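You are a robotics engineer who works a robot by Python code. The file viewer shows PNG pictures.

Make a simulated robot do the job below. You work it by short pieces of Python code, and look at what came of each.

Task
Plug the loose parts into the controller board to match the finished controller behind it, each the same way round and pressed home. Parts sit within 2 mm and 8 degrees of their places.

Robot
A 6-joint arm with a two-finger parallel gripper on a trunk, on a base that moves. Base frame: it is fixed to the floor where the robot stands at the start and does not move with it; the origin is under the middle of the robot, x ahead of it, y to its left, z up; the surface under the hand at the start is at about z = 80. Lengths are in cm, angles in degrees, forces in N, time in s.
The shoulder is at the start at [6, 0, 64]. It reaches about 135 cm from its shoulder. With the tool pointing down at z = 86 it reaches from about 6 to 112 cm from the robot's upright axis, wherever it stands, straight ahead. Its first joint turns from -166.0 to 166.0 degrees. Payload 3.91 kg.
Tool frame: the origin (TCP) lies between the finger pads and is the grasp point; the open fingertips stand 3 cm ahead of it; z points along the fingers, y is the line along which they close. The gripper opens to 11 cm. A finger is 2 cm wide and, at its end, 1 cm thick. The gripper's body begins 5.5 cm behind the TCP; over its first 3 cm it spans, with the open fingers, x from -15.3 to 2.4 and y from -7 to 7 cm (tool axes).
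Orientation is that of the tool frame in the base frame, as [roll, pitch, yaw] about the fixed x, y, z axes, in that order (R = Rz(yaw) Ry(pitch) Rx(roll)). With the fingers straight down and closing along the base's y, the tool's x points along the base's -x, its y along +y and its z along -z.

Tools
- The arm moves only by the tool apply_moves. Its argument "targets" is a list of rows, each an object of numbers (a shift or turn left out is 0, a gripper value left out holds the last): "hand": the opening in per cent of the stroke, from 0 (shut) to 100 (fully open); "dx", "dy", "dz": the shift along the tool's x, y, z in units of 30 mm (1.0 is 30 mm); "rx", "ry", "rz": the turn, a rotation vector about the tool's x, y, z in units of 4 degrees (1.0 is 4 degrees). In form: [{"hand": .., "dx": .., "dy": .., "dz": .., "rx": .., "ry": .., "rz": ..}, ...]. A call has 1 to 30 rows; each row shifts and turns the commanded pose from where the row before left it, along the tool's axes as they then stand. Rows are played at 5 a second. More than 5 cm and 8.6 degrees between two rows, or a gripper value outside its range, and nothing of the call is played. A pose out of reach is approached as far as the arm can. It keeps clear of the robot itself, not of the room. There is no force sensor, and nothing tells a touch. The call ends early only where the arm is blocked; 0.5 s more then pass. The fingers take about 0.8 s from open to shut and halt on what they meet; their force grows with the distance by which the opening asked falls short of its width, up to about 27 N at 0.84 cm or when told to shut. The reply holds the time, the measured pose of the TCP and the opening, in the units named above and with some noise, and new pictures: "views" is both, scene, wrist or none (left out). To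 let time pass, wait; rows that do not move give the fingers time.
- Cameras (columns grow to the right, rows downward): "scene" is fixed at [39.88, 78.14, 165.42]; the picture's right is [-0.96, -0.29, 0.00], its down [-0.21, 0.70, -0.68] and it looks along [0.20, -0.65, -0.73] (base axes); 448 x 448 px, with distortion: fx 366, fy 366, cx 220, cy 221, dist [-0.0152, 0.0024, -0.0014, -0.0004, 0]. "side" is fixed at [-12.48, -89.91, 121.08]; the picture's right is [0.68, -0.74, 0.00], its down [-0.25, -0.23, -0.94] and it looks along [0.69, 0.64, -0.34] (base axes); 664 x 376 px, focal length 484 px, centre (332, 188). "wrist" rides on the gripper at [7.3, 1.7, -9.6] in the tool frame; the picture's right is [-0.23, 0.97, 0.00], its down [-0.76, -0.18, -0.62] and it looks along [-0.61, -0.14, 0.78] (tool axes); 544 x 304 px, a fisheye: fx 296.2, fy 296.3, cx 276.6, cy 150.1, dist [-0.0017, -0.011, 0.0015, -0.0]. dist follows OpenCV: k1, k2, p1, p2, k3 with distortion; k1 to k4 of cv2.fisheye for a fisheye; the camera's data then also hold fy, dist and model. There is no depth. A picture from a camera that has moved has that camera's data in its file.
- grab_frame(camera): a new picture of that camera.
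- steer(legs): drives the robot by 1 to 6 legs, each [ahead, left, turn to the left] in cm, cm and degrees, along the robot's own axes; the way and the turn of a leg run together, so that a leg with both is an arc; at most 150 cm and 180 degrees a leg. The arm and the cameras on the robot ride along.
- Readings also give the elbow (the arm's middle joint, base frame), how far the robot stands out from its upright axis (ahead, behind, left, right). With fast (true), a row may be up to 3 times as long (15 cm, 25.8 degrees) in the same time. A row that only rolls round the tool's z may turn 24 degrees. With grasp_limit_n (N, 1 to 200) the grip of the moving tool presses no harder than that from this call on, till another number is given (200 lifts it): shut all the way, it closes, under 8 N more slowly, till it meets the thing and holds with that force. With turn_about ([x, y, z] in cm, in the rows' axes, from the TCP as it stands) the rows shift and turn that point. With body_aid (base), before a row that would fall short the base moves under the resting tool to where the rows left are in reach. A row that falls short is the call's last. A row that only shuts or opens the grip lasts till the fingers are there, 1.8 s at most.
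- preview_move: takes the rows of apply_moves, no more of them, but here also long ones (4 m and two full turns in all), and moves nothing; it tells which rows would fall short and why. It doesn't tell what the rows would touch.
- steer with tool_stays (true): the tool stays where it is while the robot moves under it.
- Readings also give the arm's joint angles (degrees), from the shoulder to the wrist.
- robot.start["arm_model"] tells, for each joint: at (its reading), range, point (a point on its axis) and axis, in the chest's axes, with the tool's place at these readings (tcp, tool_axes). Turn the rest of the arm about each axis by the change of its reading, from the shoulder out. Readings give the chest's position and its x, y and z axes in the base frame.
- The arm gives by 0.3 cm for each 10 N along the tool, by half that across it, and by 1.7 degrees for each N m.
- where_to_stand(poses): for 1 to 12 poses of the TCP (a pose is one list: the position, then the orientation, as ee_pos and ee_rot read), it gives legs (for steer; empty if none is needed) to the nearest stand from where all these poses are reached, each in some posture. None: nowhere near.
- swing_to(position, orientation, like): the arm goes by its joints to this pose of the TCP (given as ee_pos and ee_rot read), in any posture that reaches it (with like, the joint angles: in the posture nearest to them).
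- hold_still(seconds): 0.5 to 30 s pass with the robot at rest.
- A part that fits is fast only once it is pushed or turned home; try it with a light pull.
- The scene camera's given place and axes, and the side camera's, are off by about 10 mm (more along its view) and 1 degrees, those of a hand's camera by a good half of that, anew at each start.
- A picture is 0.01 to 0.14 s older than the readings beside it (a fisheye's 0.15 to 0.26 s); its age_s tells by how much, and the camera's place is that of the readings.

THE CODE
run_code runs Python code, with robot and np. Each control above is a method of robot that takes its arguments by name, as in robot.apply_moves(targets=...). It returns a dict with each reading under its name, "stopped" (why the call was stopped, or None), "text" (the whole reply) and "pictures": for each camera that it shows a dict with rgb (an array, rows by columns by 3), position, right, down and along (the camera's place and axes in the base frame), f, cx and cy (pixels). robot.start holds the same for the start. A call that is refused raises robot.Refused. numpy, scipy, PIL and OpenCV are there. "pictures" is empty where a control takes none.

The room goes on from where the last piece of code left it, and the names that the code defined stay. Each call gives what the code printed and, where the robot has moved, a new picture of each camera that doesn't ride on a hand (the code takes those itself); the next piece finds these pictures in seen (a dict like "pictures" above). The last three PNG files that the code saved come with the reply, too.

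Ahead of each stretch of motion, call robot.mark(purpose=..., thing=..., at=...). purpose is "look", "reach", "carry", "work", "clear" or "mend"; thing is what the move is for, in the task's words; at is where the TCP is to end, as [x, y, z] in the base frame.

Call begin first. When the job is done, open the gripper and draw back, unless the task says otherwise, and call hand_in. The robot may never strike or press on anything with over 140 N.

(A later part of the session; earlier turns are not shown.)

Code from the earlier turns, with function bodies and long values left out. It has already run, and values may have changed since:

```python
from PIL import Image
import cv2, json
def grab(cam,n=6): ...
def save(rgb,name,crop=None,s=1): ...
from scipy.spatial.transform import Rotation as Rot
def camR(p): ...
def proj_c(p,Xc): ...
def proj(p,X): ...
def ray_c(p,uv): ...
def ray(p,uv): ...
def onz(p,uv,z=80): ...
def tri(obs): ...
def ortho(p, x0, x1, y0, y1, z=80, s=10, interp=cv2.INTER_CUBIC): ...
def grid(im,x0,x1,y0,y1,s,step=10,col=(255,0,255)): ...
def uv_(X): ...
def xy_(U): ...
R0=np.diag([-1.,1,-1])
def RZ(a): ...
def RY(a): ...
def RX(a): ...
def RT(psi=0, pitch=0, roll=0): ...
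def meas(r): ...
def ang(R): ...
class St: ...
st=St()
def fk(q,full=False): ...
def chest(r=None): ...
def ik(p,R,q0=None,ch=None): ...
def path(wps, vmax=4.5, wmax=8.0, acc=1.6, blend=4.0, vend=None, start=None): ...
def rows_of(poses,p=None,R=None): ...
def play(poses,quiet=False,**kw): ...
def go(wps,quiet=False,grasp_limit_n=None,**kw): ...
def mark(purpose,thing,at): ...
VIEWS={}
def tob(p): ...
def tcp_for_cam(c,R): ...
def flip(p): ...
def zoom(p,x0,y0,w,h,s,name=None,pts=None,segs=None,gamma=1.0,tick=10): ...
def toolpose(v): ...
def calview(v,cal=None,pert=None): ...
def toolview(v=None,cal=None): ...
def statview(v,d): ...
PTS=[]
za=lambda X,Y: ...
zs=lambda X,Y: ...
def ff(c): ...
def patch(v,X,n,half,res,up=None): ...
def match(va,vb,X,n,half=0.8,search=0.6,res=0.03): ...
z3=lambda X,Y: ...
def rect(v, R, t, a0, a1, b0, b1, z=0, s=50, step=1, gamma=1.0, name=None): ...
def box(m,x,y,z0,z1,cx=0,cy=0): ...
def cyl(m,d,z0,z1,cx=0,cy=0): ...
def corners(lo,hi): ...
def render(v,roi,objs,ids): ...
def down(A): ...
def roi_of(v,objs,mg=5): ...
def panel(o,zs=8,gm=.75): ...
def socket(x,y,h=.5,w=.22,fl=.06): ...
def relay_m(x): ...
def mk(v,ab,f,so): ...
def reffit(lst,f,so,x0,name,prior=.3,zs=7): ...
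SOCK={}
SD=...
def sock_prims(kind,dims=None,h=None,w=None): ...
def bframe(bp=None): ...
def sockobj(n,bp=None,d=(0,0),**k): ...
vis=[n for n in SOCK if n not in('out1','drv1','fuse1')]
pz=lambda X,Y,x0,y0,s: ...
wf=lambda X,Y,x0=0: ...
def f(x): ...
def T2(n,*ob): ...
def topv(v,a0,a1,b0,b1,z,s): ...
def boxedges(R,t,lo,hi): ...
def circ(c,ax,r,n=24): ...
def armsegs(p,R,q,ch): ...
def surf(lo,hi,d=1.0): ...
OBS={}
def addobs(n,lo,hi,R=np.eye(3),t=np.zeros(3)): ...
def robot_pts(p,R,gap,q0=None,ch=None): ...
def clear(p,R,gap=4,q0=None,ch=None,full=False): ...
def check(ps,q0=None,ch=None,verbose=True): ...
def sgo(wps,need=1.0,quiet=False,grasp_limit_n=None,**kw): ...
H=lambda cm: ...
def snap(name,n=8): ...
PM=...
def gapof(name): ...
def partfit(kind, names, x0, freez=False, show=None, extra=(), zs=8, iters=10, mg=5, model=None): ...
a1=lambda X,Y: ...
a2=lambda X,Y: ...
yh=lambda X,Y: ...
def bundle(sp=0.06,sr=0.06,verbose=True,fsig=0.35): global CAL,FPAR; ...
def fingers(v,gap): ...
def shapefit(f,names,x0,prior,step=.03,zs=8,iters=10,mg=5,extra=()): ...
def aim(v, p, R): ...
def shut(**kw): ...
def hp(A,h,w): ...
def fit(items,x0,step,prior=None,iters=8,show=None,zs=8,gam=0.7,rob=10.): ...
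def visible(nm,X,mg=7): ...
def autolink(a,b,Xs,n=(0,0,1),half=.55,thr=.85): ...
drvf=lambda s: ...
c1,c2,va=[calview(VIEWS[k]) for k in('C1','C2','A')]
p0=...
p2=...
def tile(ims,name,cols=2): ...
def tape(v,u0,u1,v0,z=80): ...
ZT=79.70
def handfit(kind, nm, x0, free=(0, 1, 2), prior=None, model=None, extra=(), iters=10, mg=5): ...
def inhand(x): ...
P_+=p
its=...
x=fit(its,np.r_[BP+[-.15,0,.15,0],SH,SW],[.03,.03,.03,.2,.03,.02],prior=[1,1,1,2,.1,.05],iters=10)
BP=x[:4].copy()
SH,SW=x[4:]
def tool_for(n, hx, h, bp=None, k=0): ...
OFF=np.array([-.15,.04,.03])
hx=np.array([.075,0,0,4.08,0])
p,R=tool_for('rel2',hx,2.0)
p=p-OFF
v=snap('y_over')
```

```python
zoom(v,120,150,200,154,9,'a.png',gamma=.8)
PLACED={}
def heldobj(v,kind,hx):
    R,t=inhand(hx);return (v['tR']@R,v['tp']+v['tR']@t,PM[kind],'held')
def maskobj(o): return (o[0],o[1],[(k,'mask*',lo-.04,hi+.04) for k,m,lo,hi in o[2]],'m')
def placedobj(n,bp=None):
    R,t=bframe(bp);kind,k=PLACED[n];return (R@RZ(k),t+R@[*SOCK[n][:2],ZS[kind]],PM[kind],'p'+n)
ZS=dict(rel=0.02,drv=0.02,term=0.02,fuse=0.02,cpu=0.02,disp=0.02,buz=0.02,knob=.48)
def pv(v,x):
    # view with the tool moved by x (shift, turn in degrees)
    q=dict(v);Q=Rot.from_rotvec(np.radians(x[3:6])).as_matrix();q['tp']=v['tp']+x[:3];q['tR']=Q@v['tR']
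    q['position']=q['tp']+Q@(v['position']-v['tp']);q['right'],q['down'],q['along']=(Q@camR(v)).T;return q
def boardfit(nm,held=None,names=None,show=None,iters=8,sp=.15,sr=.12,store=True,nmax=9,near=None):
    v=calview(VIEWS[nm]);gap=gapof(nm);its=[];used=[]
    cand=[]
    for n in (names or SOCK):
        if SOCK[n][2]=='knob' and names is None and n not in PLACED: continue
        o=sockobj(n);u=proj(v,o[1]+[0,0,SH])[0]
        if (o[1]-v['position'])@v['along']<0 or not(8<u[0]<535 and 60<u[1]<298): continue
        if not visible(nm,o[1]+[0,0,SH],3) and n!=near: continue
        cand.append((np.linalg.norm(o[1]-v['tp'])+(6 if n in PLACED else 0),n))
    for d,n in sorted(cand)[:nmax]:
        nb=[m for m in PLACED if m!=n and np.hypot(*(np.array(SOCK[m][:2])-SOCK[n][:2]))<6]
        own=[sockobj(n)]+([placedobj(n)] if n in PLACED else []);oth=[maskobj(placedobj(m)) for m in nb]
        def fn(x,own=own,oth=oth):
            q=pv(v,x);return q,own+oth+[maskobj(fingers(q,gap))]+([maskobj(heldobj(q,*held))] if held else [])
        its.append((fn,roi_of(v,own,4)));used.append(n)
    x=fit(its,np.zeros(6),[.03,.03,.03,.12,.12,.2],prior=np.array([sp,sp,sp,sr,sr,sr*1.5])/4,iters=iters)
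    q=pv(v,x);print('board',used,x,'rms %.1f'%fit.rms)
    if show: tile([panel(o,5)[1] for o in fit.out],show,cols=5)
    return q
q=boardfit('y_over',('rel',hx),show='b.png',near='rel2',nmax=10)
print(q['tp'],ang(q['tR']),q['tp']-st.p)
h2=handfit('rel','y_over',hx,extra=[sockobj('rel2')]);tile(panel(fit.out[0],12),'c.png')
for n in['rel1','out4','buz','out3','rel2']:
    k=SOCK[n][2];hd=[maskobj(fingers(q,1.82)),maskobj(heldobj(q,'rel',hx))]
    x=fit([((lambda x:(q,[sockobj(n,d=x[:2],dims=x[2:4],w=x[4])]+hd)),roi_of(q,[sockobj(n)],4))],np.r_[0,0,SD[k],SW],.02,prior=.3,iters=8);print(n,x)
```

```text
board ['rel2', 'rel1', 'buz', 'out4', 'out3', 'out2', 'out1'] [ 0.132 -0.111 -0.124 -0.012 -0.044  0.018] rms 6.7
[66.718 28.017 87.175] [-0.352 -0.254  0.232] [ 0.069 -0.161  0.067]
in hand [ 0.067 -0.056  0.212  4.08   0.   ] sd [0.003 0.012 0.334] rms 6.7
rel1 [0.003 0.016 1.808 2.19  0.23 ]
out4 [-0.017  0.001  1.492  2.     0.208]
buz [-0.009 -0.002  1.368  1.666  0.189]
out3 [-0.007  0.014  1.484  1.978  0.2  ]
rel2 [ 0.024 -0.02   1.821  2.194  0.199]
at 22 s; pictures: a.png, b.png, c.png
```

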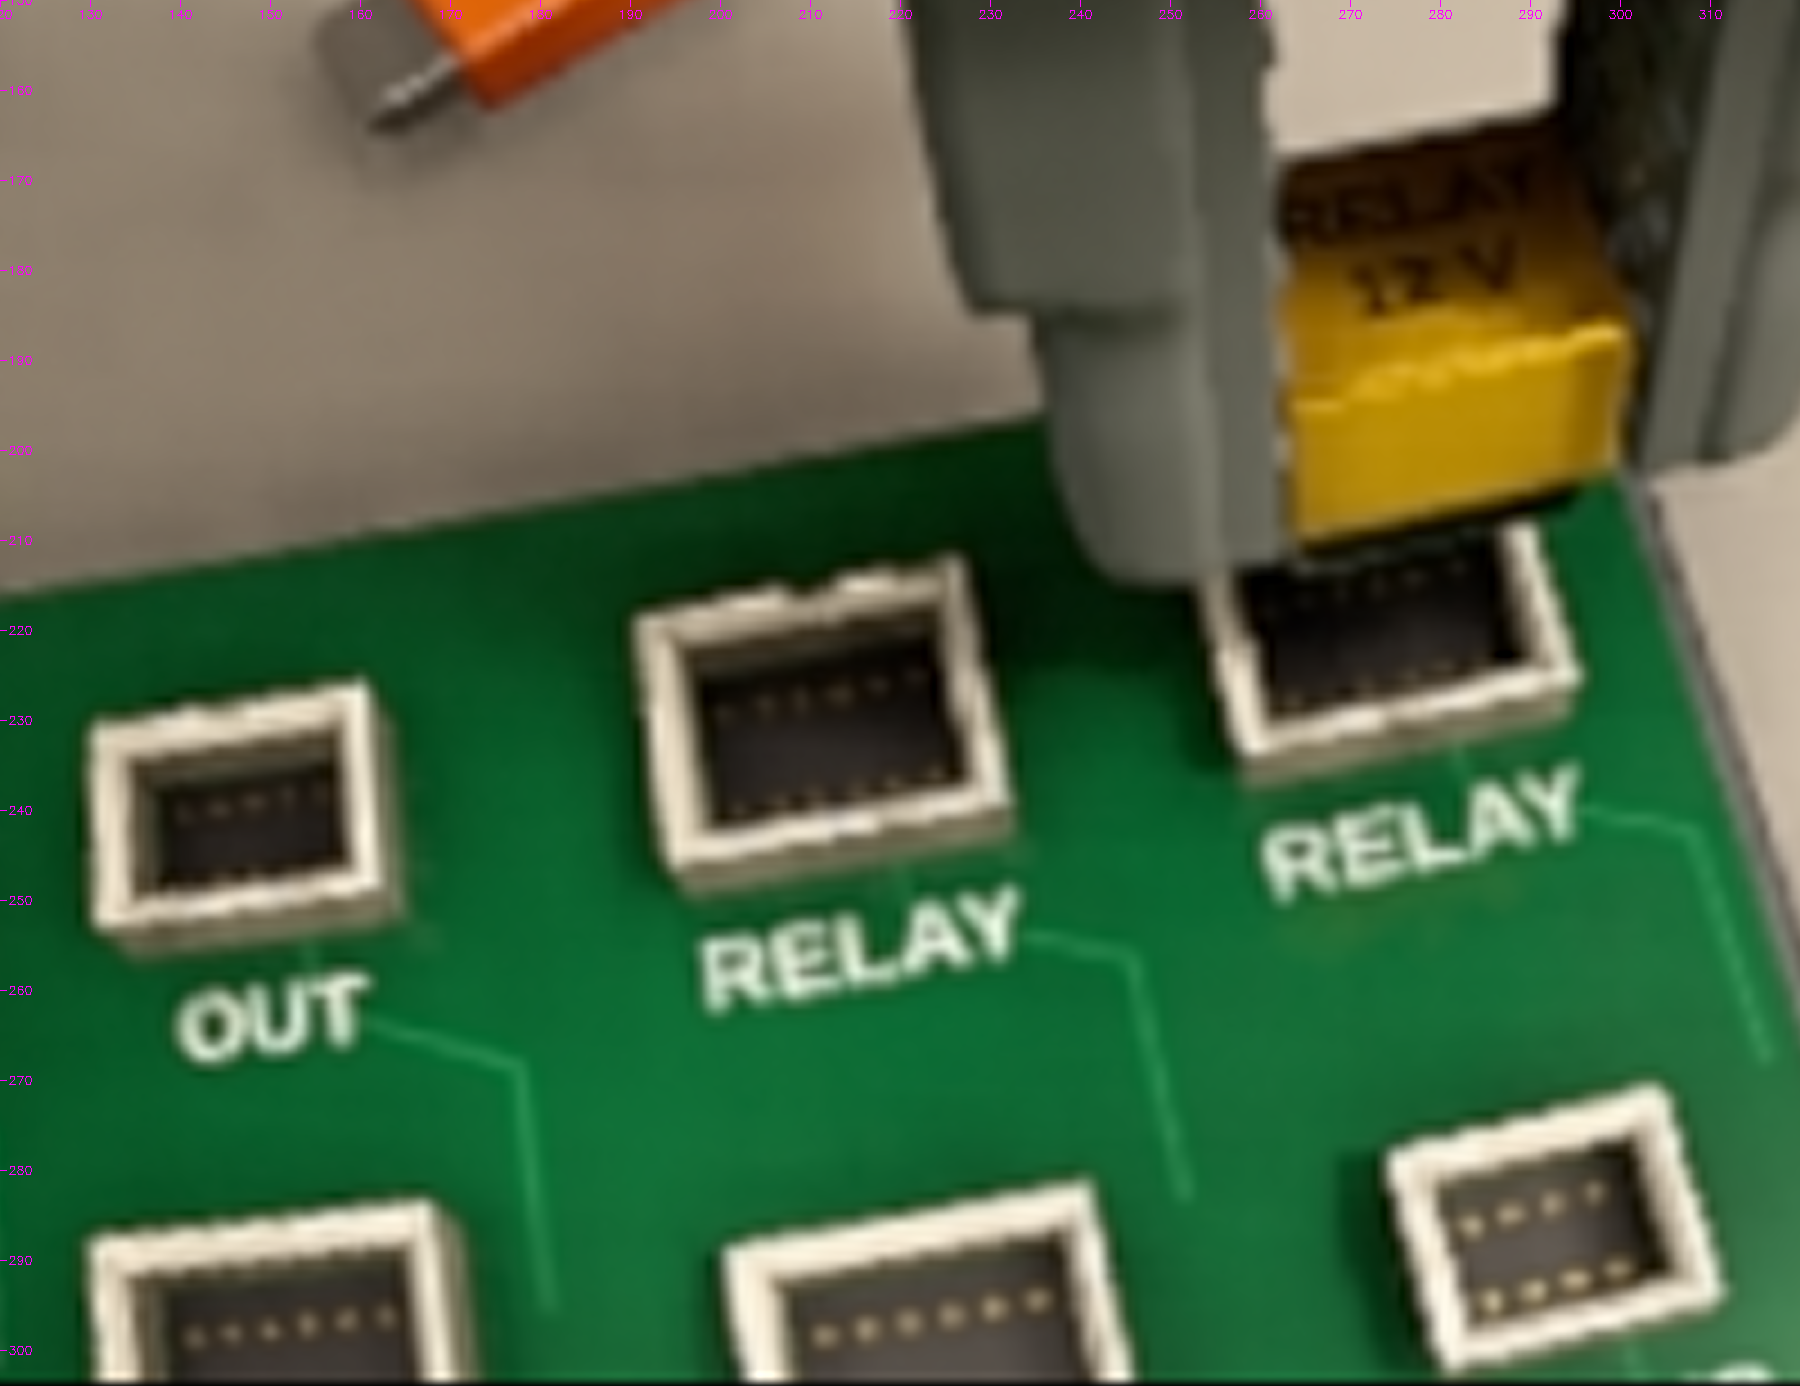

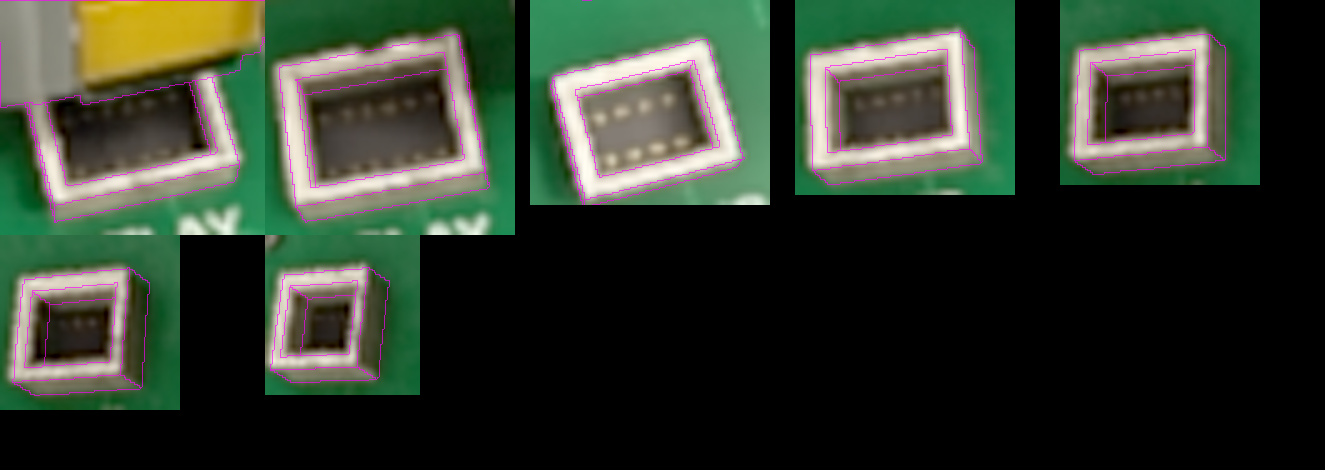

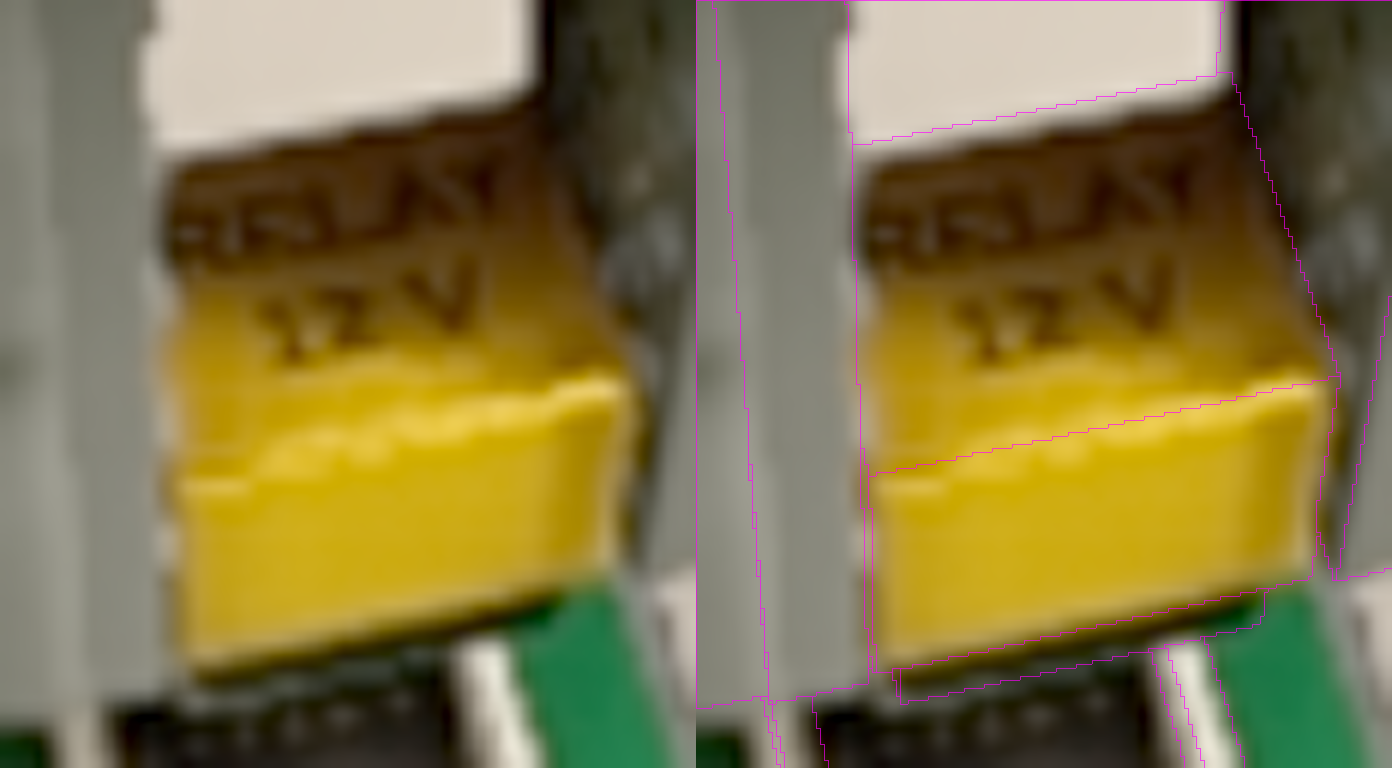

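```python
SD.update(rel=[1.8,2.18],term=[1.49,1.98],buz=[1.37,1.67]);SW=.2
SPT={}
def sockpts(nm,q,held=None,names=None):
    gap=gapof(nm);hd=[maskobj(fingers(q,gap))]+([maskobj(heldobj(q,*held))] if held else [])+[maskobj(placedobj(m)) for m in PLACED]
    for n in (names or SOCK):
        if n in PLACED or SOCK[n][2]=='knob': continue
        o=sockobj(n);c=o[1]+[0,0,SH];cs=corners(np.r_[-np.array(SD[SOCK[n][2]])/2,SH],np.r_[np.array(SD[SOCK[n][2]])/2,SH])@o[0].T+o[1]
        if not all(visible(nm,X,2) for X in cs[::2]): continue
        x=fit([((lambda x:(q,[sockobj(n,d=x[:2])]+hd)),roi_of(q,[o],4))],[0,0],.02,prior=.3,iters=8)
        if n not in SPT: SPT[n]={};PTS.append(SPT[n])
        SPT[n][nm]=tuple(proj(q,c+o[0]@[x[0],x[1],0])[0]);print(n,x,end=' | ')
    print()
sockpts('y_over',q,('rel',hx));sockpts('A',va)
PTS.append({'A':(377.3,97.7),'start':(20.7,145.4),'y_over':z3(1193,412)});PTS.append({'start':(45.7,140.9),'y_over':z3(1360,355)})
PTS.append({'A':(424+117/7,70+676/7),'y_over':z3(1531,873)})
ALLP=PTS
def bundle2(**k):
    global PTS
    keep=PTS;PTS=[P for P in keep if len(P)>1]
    try: return bundle(**k)
    finally: PTS=keep
s=bundle2()
for n,P in SPT.items():
    if len(P)>1: X,e=tri([(calview(VIEWS[k]),u) for k,u in P.items()]);print(n,X,(X-BP[:3])@RZ(BP[3])-[*SOCK[n][:2],0],e)
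```

```text
out1 [0.009 0.017] | out2 [0.001 0.013] | out3 [-0.007  0.013] | out4 [-0.014 -0.001] | rel1 [0.019 0.019] | buz [-0.014  0.001] | 
out2 [0.001 0.005] | drv2 [-0.001  0.014] | fuse2 [0.023 0.033] | out3 [-0.003 -0.009] | drv3 [-0.009  0.006] | fuse3 [-0.006  0.024] | out4 [-0.024 -0.025] | drv4 [-0.027 -0.   ] | fuse4 [-0.013  0.01 ] | rel1 [ 0.004 -0.019] | rel2 [-0.012  0.   ] | rel3 [-0.001  0.004] | buz [-0.022 -0.   ] | cpu [-0.098  0.075] | disp [0.006 0.008] | 
cal [ 0.196  0.568 -0.096  0.339 -0.149  0.302 -0.006  0.001  0.093] rms 0.4167140608368113
sd [0.049 0.038 0.088 0.195 0.115 0.068 0.011 0.059 0.019]
A [-0.015 -0.004 -0.081 -0.029  0.034 -0.015]
C1 [-0.092 -0.005 -0.029 -0.006  0.015 -0.007]
C2 [ 0.087  0.003  0.025  0.009 -0.014 -0.004]
start [ 0.034  0.005  0.044  0.031 -0.025 -0.015]
y_grip [ 0.032  0.022  0.004  0.002 -0.002 -0.001]
y_hover [-0.033 -0.009  0.054  0.004 -0.018  0.   ]
y_over [-0.014 -0.011 -0.027  0.01  -0.005 -0.004]
fing [-0.182 -0.207  0.195  0.487  0.143 -0.37  -0.457 -0.816  0.074  0.22   0.209  0.128 -0.169  0.221]
out2 [66.424 43.185 81.831] [-0.222 -0.034  0.773] [array([-0. , -0.1]), array([0., 0.])]
out3 [66.392 39.49  81.858] [-0.246 -0.009  0.8  ] [array([-0. , -0.1]), array([0., 0.])]
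out4 [66.366 35.8   81.865] [-0.264  0.021  0.807] [array([0., 0.]), array([-0., -0.])]
rel1 [66.327 31.922 81.898] [-0.255  0.088  0.841] [array([0.2, 0.1]), array([-0.1, -0.1])]
buz [62.156 28.359 81.852] [-0.204  0.131  0.795] [array([0.1, 0. ]), array([-0., -0.])]
at 22 s; pictures: none, as the robot has not moved
```

```python
for n in SOCK: SOCK[n][0]*=.9946;SOCK[n][1]*=.9946
for k in SD: SD[k]=[a*.9946 for a in SD[k]]
SH=.5
vo=calview(VIEWS['y_over']);va=calview(VIEWS['A'])
its=[((lambda x,n=n:(vo,[sockobj(n,x[:4]),maskobj(fingers(vo,1.82)),maskobj(heldobj(vo,'rel',hx))])),roi_of(vo,[sockobj(n,[60.6,37.9,81.25,-.1])],4)) for n in['rel2','rel1','buz','out4','out3','out2','out1']]
x=fit(its,[60.6,37.9,81.25,-.1],[.03,.03,.03,.2],prior=[1,1,1,2],iters=10);print(x,fit.sd,fit.rms);BP=x.copy()
q=boardfit('y_over',('rel',hx),near='rel2')
def footpos(q,hx,n):
    o=heldobj(q,'rel',hx);R,t=bframe();d=R.T@(o[1]-t)-[*SOCK[n][:2],0];e=Rot.from_matrix(R.T@o[0]).as_euler('ZYX',degrees=True)
    print('foot vs socket (a,b,h)',d,'yaw,pitch,roll',e);return d
hx=np.array([.055,0,0,4.08,0]);footpos(q,hx,'rel2')
p,R=aim(q,*tool_for('rel2',hx,0.15))
mark('work','yellow relay',p)
go([(p+[0,0,.8],R),(p,R)],acc=.4,vmax=.45,vend=.15,blend=.2)
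v=snap('y_in');print(st.last['finger_gap'])
q=boardfit('y_in',('rel',hx),near='rel2');h2=handfit('rel','y_in',hx,extra=[sockobj('rel2')]);footpos(q,hx,'rel2')
zoom(v,200,140,130,120,10,'a.png',gamma=.8);
```

```text
[60.634 37.916 81.247 -0.149] [0.001 0.001 0.002 0.008] 6.930828290425877
board ['rel2', 'rel1', 'buz', 'out4', 'out3', 'out2', 'out1'] [-0.001 -0.002 -0.006  0.024 -0.019  0.006] rms 6.9
foot vs socket (a,b,h) [ 0.229 -0.23   1.938] yaw,pitch,roll [-0.22   0.275 -0.187]
t23.5 n6 cmd [66.401 28.396 85.319] [ 0.096  0.276 -0.186] err [-0.154  0.08   0.421] [-0.086  0.075  0.005] gap 1.82
1.82
board ['rel2', 'rel1', 'buz', 'rel3', 'out4', 'drv4', 'out3', 'drv3', 'out2'] [ 0.01   0.011  0.112 -0.049  0.063  0.022] rms 6.4
in hand [-0.012 -0.028 -0.047  4.08   0.   ] sd [0.003 0.01  0.27 ] rms 6.2
foot vs socket (a,b,h) [-0.021 -0.001  0.386] yaw,pitch,roll [ 0.303 -0.073  0.177]
at 24 s; pictures: scene, side, a.png
```

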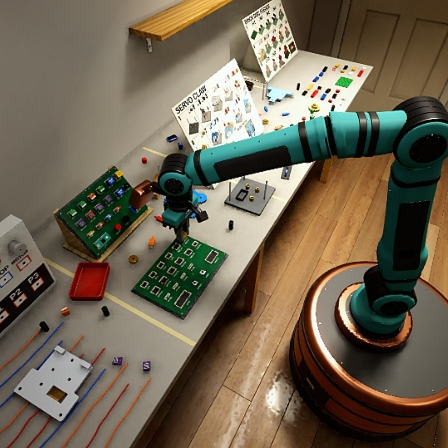

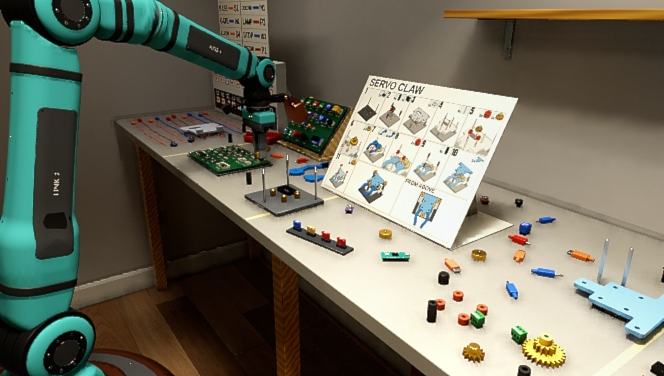

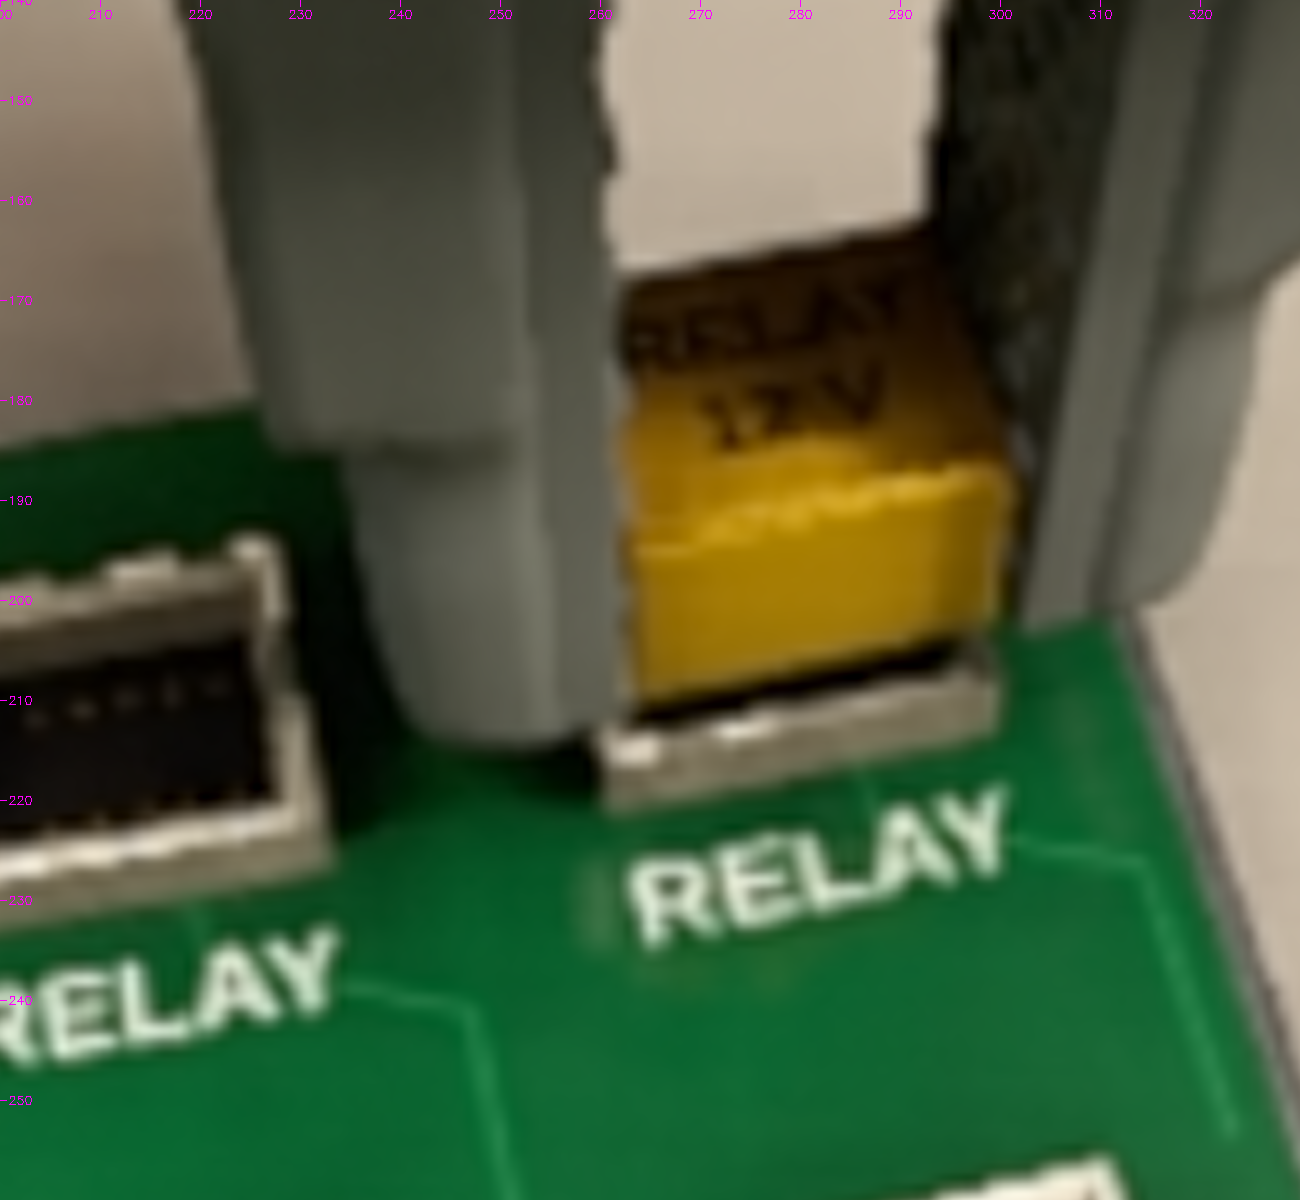

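```python
p=st.p-[0,0,.45]
go([(p,None)],acc=.15,vmax=.16,vend=.15)
v=snap('y_in2');print(st.last['finger_gap'])
q=boardfit('y_in2',('rel',hx),near='rel2');footpos(q,hx,'rel2')
tile([zoom(VIEWS[k],240,150,80,90,11,gamma=.7) for k in('y_in','y_in2')],'a.png')
```

```text
t24.6 n4 cmd [66.401 28.396 84.869] [ 0.096  0.276 -0.186] err [-0.139 -0.04   0.291] [-0.186  0.075  0.104] gap 1.82
1.82
board ['rel2', 'rel1', 'buz', 'rel3', 'out4', 'drv4', 'out3', 'drv3', 'out2'] [-0.026  0.018  0.134  0.131 -0.055  0.01 ] rms 7.8
foot vs socket (a,b,h) [-0.01  -0.059 -0.059] yaw,pitch,roll [ 0.285 -0.349  0.248]
at 25 s; pictures: scene, side, a.png
```

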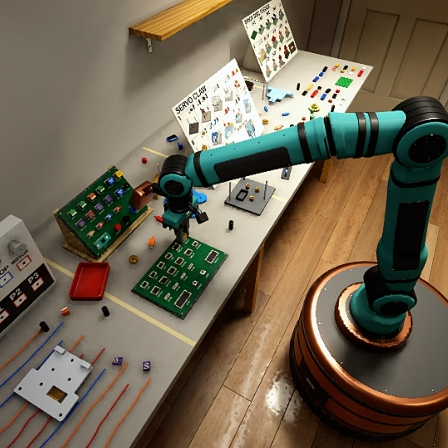

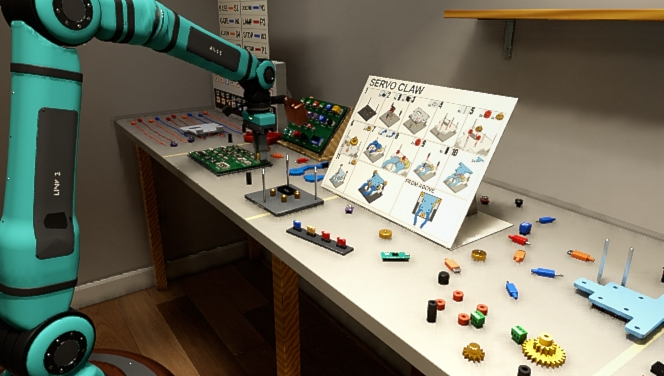

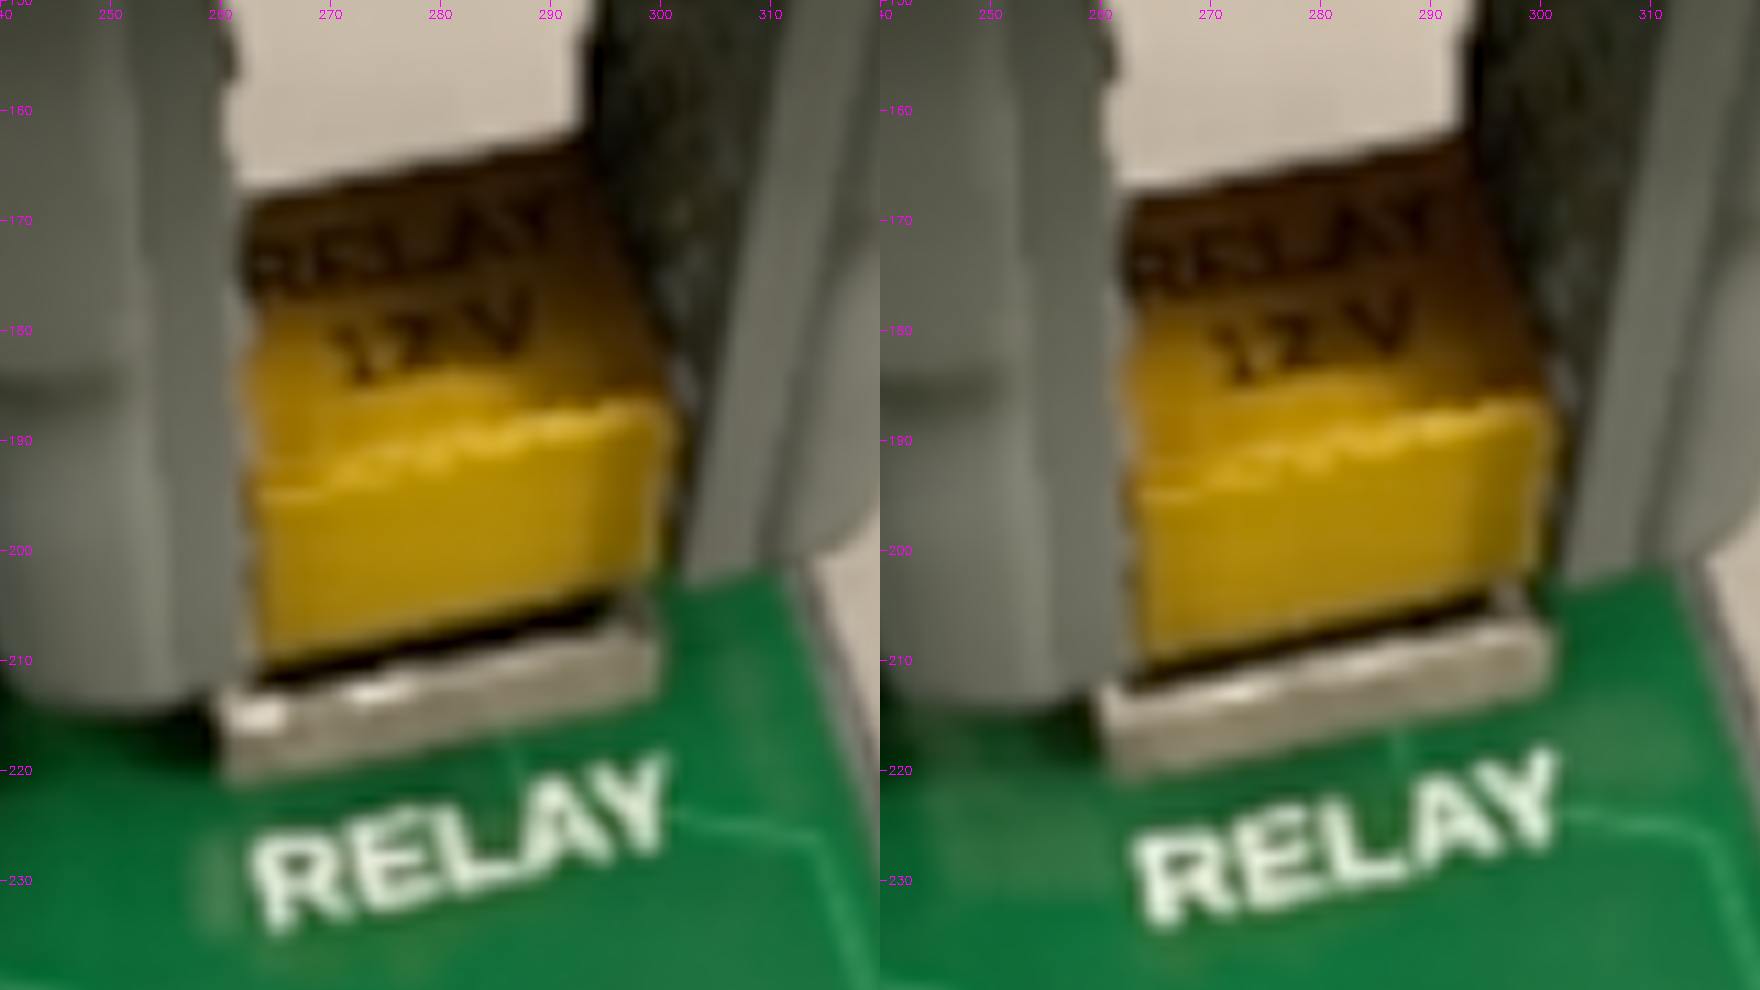

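```python
def shift(a,b,c,h=12):
    A=VIEWS[a]['rgb'].mean(2).astype(np.float32);Bm=VIEWS[b]['rgb'].mean(2).astype(np.float32);x,y=map(int,c);k=4
    T=cv2.resize(A[y-h:y+h,x-h:x+h],None,fx=k,fy=k,interpolation=cv2.INTER_CUBIC);S=cv2.resize(Bm[y-h-7:y+h+7,x-h-7:x+h+7],None,fx=k,fy=k,interpolation=cv2.INTER_CUBIC)
    cc=cv2.matchTemplate(S,T,cv2.TM_CCOEFF_NORMED);i,j=np.unravel_index(cc.argmax(),cc.shape);return (j/k-7,i/k-7,round(float(cc.max()),2))
for c in[(283,226),(210,236),(137,246),(290,275),(405,118),(462,103),(78,138),(175,128),(280,178),(520,265)]: print(c,shift('y_in','y_in2',c))
print([VIEWS[k]['age_s'] for k in VIEWS])
fr=VIEWS['y_in2']['frames'];print([np.abs(f.astype(float)/f.mean()-fr[0]/fr[0].mean()).mean().round(3) for f in fr])
print(st.last['text'])
tile([zoom(VIEWS[k],0,60,544,244,3,tick=0) for k in('y_in','y_in2')],'a.png',cols=1)
```

```text
(283, 226) (np.float64(0.75), np.float64(-0.25), 0.98)
(210, 236) (np.float64(-0.25), np.float64(0.0), 0.98)
(137, 246) (np.float64(-1.0), np.float64(0.25), 0.98)
(290, 275) (np.float64(0.75), np.float64(0.25), 0.98)
(405, 118) (np.float64(1.25), np.float64(-1.25), 1.0)
(462, 103) (np.float64(1.5), np.float64(-1.25), 0.98)
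(78, 138) (np.float64(-1.0), np.float64(0.0), 1.0)
(175, 128) (np.float64(-0.5), np.float64(-0.5), 1.0)
(280, 178) (np.float64(0.0), np.float64(0.0), 1.0)
(520, 265) (np.float64(3.5), np.float64(-1.0), 1.0)
[0.214, 0.22, 0.201, 0.203, 0.212, 0.215, 0.204, 0.222, 0.207]
[np.float64(0.0), np.float64(0.009), np.float64(0.009), np.float64(0.01), np.float64(0.01), np.float64(0.01), np.float64(0.012), np.float64(0.012)]
time_s: 24.6
ee_pos: [70.71, 13.96, 85.16]
ee_rot: [180.0, 0.2, 168.2]
finger_gap: 1.82
joint angles: [-12.2, 8.4, 0.0, 103.3, -0.1, 67.8, 24.2]
elbow: [18.96, 2.85, 122.28]
joints allow a turn about the tool's z of: [140.0, -190.0]
robot x, y, heading: [0.27, -0.11, 0.1]
stands out: [86.8, 30.5, 30.5, 30.5]
chest position: [6.34, 0.1, 63.94]
chest axes: [[1.0, -0.0001, -0.0038], [0.0001, 1.0, -0.0005], [0.0038, 0.0005, 1.0]]
at 25 s; pictures: a.png
```

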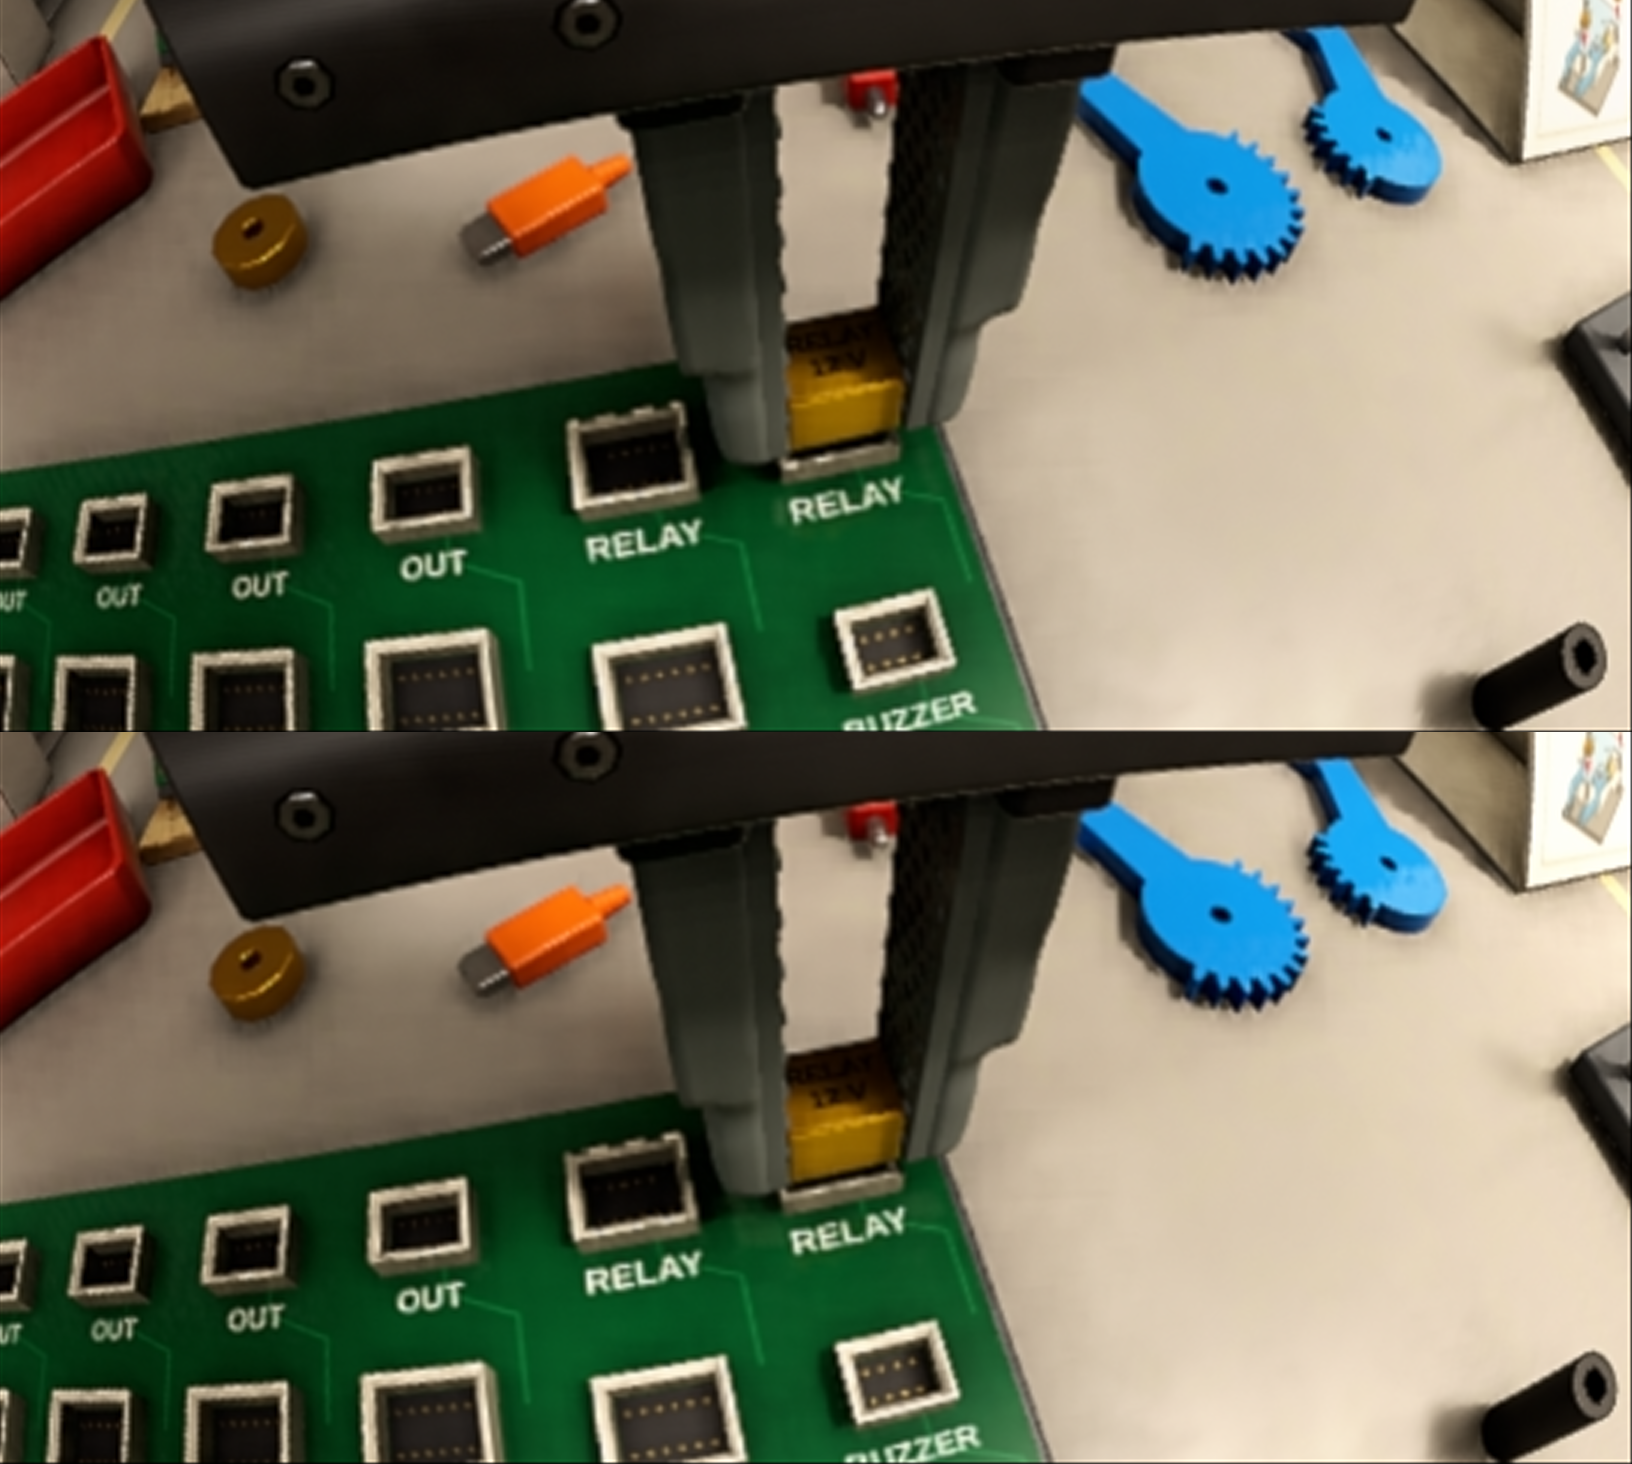

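```python
def boardfit(nm,held=None,names=None,show=None,iters=10,sp=.4,sr=.3,nmax=9,near=None,init=None,quiet=False):
    v=calview(VIEWS[nm]);gap=gapof(nm);its=[];used=[];cand=[]
    if init is not None: v=pv(v,np.r_[np.asarray(init[0])-v['tp'],np.degrees(Rot.from_matrix(init[1]@v['tR'].T).as_rotvec())])
    for n in (names or SOCK):
        if SOCK[n][2]=='knob' and names is None and n not in PLACED: continue
        o=sockobj(n);u=proj(v,o[1]+[0,0,SH])[0]
        if (o[1]-v['position'])@v['along']<0 or not(8<u[0]<535 and 60<u[1]<298): continue
        if not visible(nm,o[1]+[0,0,SH],3) and n!=near: continue
        cand.append((np.linalg.norm(o[1]-v['tp'])+(6 if n in PLACED else 0),n))
    for d,n in sorted(cand)[:nmax]:
        nb=[m for m in PLACED if m!=n and np.hypot(*(np.array(SOCK[m][:2])-SOCK[n][:2]))<6]
        own=[sockobj(n)]+([placedobj(n)] if n in PLACED else []);oth=[maskobj(placedobj(m)) for m in nb]
        def fn(x,own=own,oth=oth):
            q=pv(v,x);return q,own+oth+[maskobj(fingers(q,gap))]+([maskobj(heldobj(q,*held))] if held else [])
        its.append((fn,roi_of(v,own,5)));used.append(n)
    x=fit(its,np.zeros(6),[.03,.03,.03,.12,.12,.2],prior=np.array([sp,sp,sp,sr,sr,sr*1.5])/4,iters=iters)
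    q=pv(v,x)
    if not quiet: print('board',len(used),x,'sd',fit.sd,'rms %.1f'%fit.rms)
    if show: tile([panel(o,5)[1] for o in fit.out],show,cols=5)
    return q
q1=boardfit('y_in',('rel',hx),near='rel2',nmax=12);footpos(q1,hx,'rel2')
q2=boardfit('y_in2',('rel',hx),near='rel2',nmax=12,init=(q1['tp'],q1['tR']),show='a.png');footpos(q2,hx,'rel2')
for c in[(405,122),(461,105),(85,136),(175,128),(527,279),(292,93)]:
    X=onz(q1,c,80.6 if c[0]!=527 else 82.4)[0];print(c,proj(q2,X)[0]-c,shift('y_in','y_in2',c,8))
```

```text
board 10 [ 0.012  0.015  0.126 -0.122  0.152  0.006] sd [0.002 0.001 0.004 0.016 0.018 0.009] rms 6.3
foot vs socket (a,b,h) [-0.025 -0.003  0.4  ] yaw,pitch,roll [0.288 0.017 0.103]
board 10 [ 0.06  -0.002 -0.176  0.098 -0.169 -0.039] sd [0.002 0.001 0.004 0.016 0.018 0.01 ] rms 6.6
foot vs socket (a,b,h) [0.047 0.002 0.224] yaw,pitch,roll [ 0.249 -0.152  0.2  ]
(405, 122) [ 1.201 -1.069] (np.float64(1.25), np.float64(-1.25), 1.0)
(461, 105) [ 1.234 -1.095] (np.float64(1.5), np.float64(-1.25), 0.97)
(85, 136) [-0.847 -0.316] (np.float64(-0.75), np.float64(-0.25), 0.98)
(175, 128) [-0.429 -0.624] (np.float64(-0.5), np.float64(-0.75), 0.99)
(527, 279) [ 2.883 -0.53 ] (np.float64(3.5), np.float64(-1.0), 0.98)
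(292, 93) [ 0.366 -0.953] (np.float64(0.25), np.float64(-0.75), 0.93)
at 25 s; pictures: a.png
```

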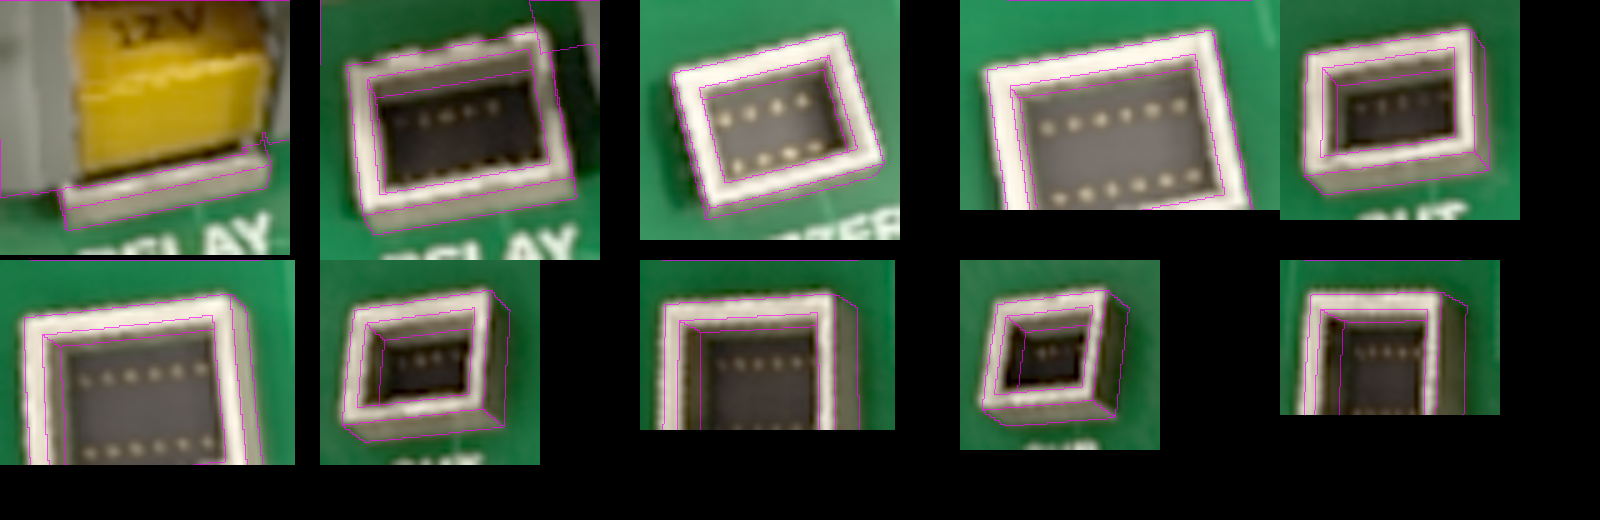

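```python
go([(st.p-[0,0,.35],None)],acc=.15,vmax=.16,vend=.15)
v=snap('y_in3');print(st.last['finger_gap'])
q3=boardfit('y_in3',('rel',hx),near='rel2',nmax=12,init=(q2['tp']-[0,0,.08],q2['tR']));footpos(q3,hx,'rel2')
print(shift('y_in2','y_in3',(280,178)),shift('y_in2','y_in3',(283,226)),v['tp']-st.p)
tile([zoom(VIEWS[k],240,150,80,90,11,gamma=.7) for k in('y_in2','y_in3')],'a.png')
```

```text
t25.3 n3 cmd [66.401 28.396 84.519] [ 0.096  0.276 -0.186] err [-0.148 -0.042  0.641] [-0.086 -0.224 -0.095] gap 1.82
1.82
board 10 [ 0.037 -0.027 -0.32   0.216 -0.173  0.108] sd [0.002 0.001 0.004 0.017 0.019 0.01 ] rms 6.9
foot vs socket (a,b,h) [ 0.096 -0.009 -0.176] yaw,pitch,roll [ 0.356 -0.325  0.416]
(np.float64(0.0), np.float64(0.0), 1.0) (np.float64(0.0), np.float64(-2.25), 0.98) [-0.094 -0.157  0.607]
at 25 s; pictures: scene, side, a.png
```

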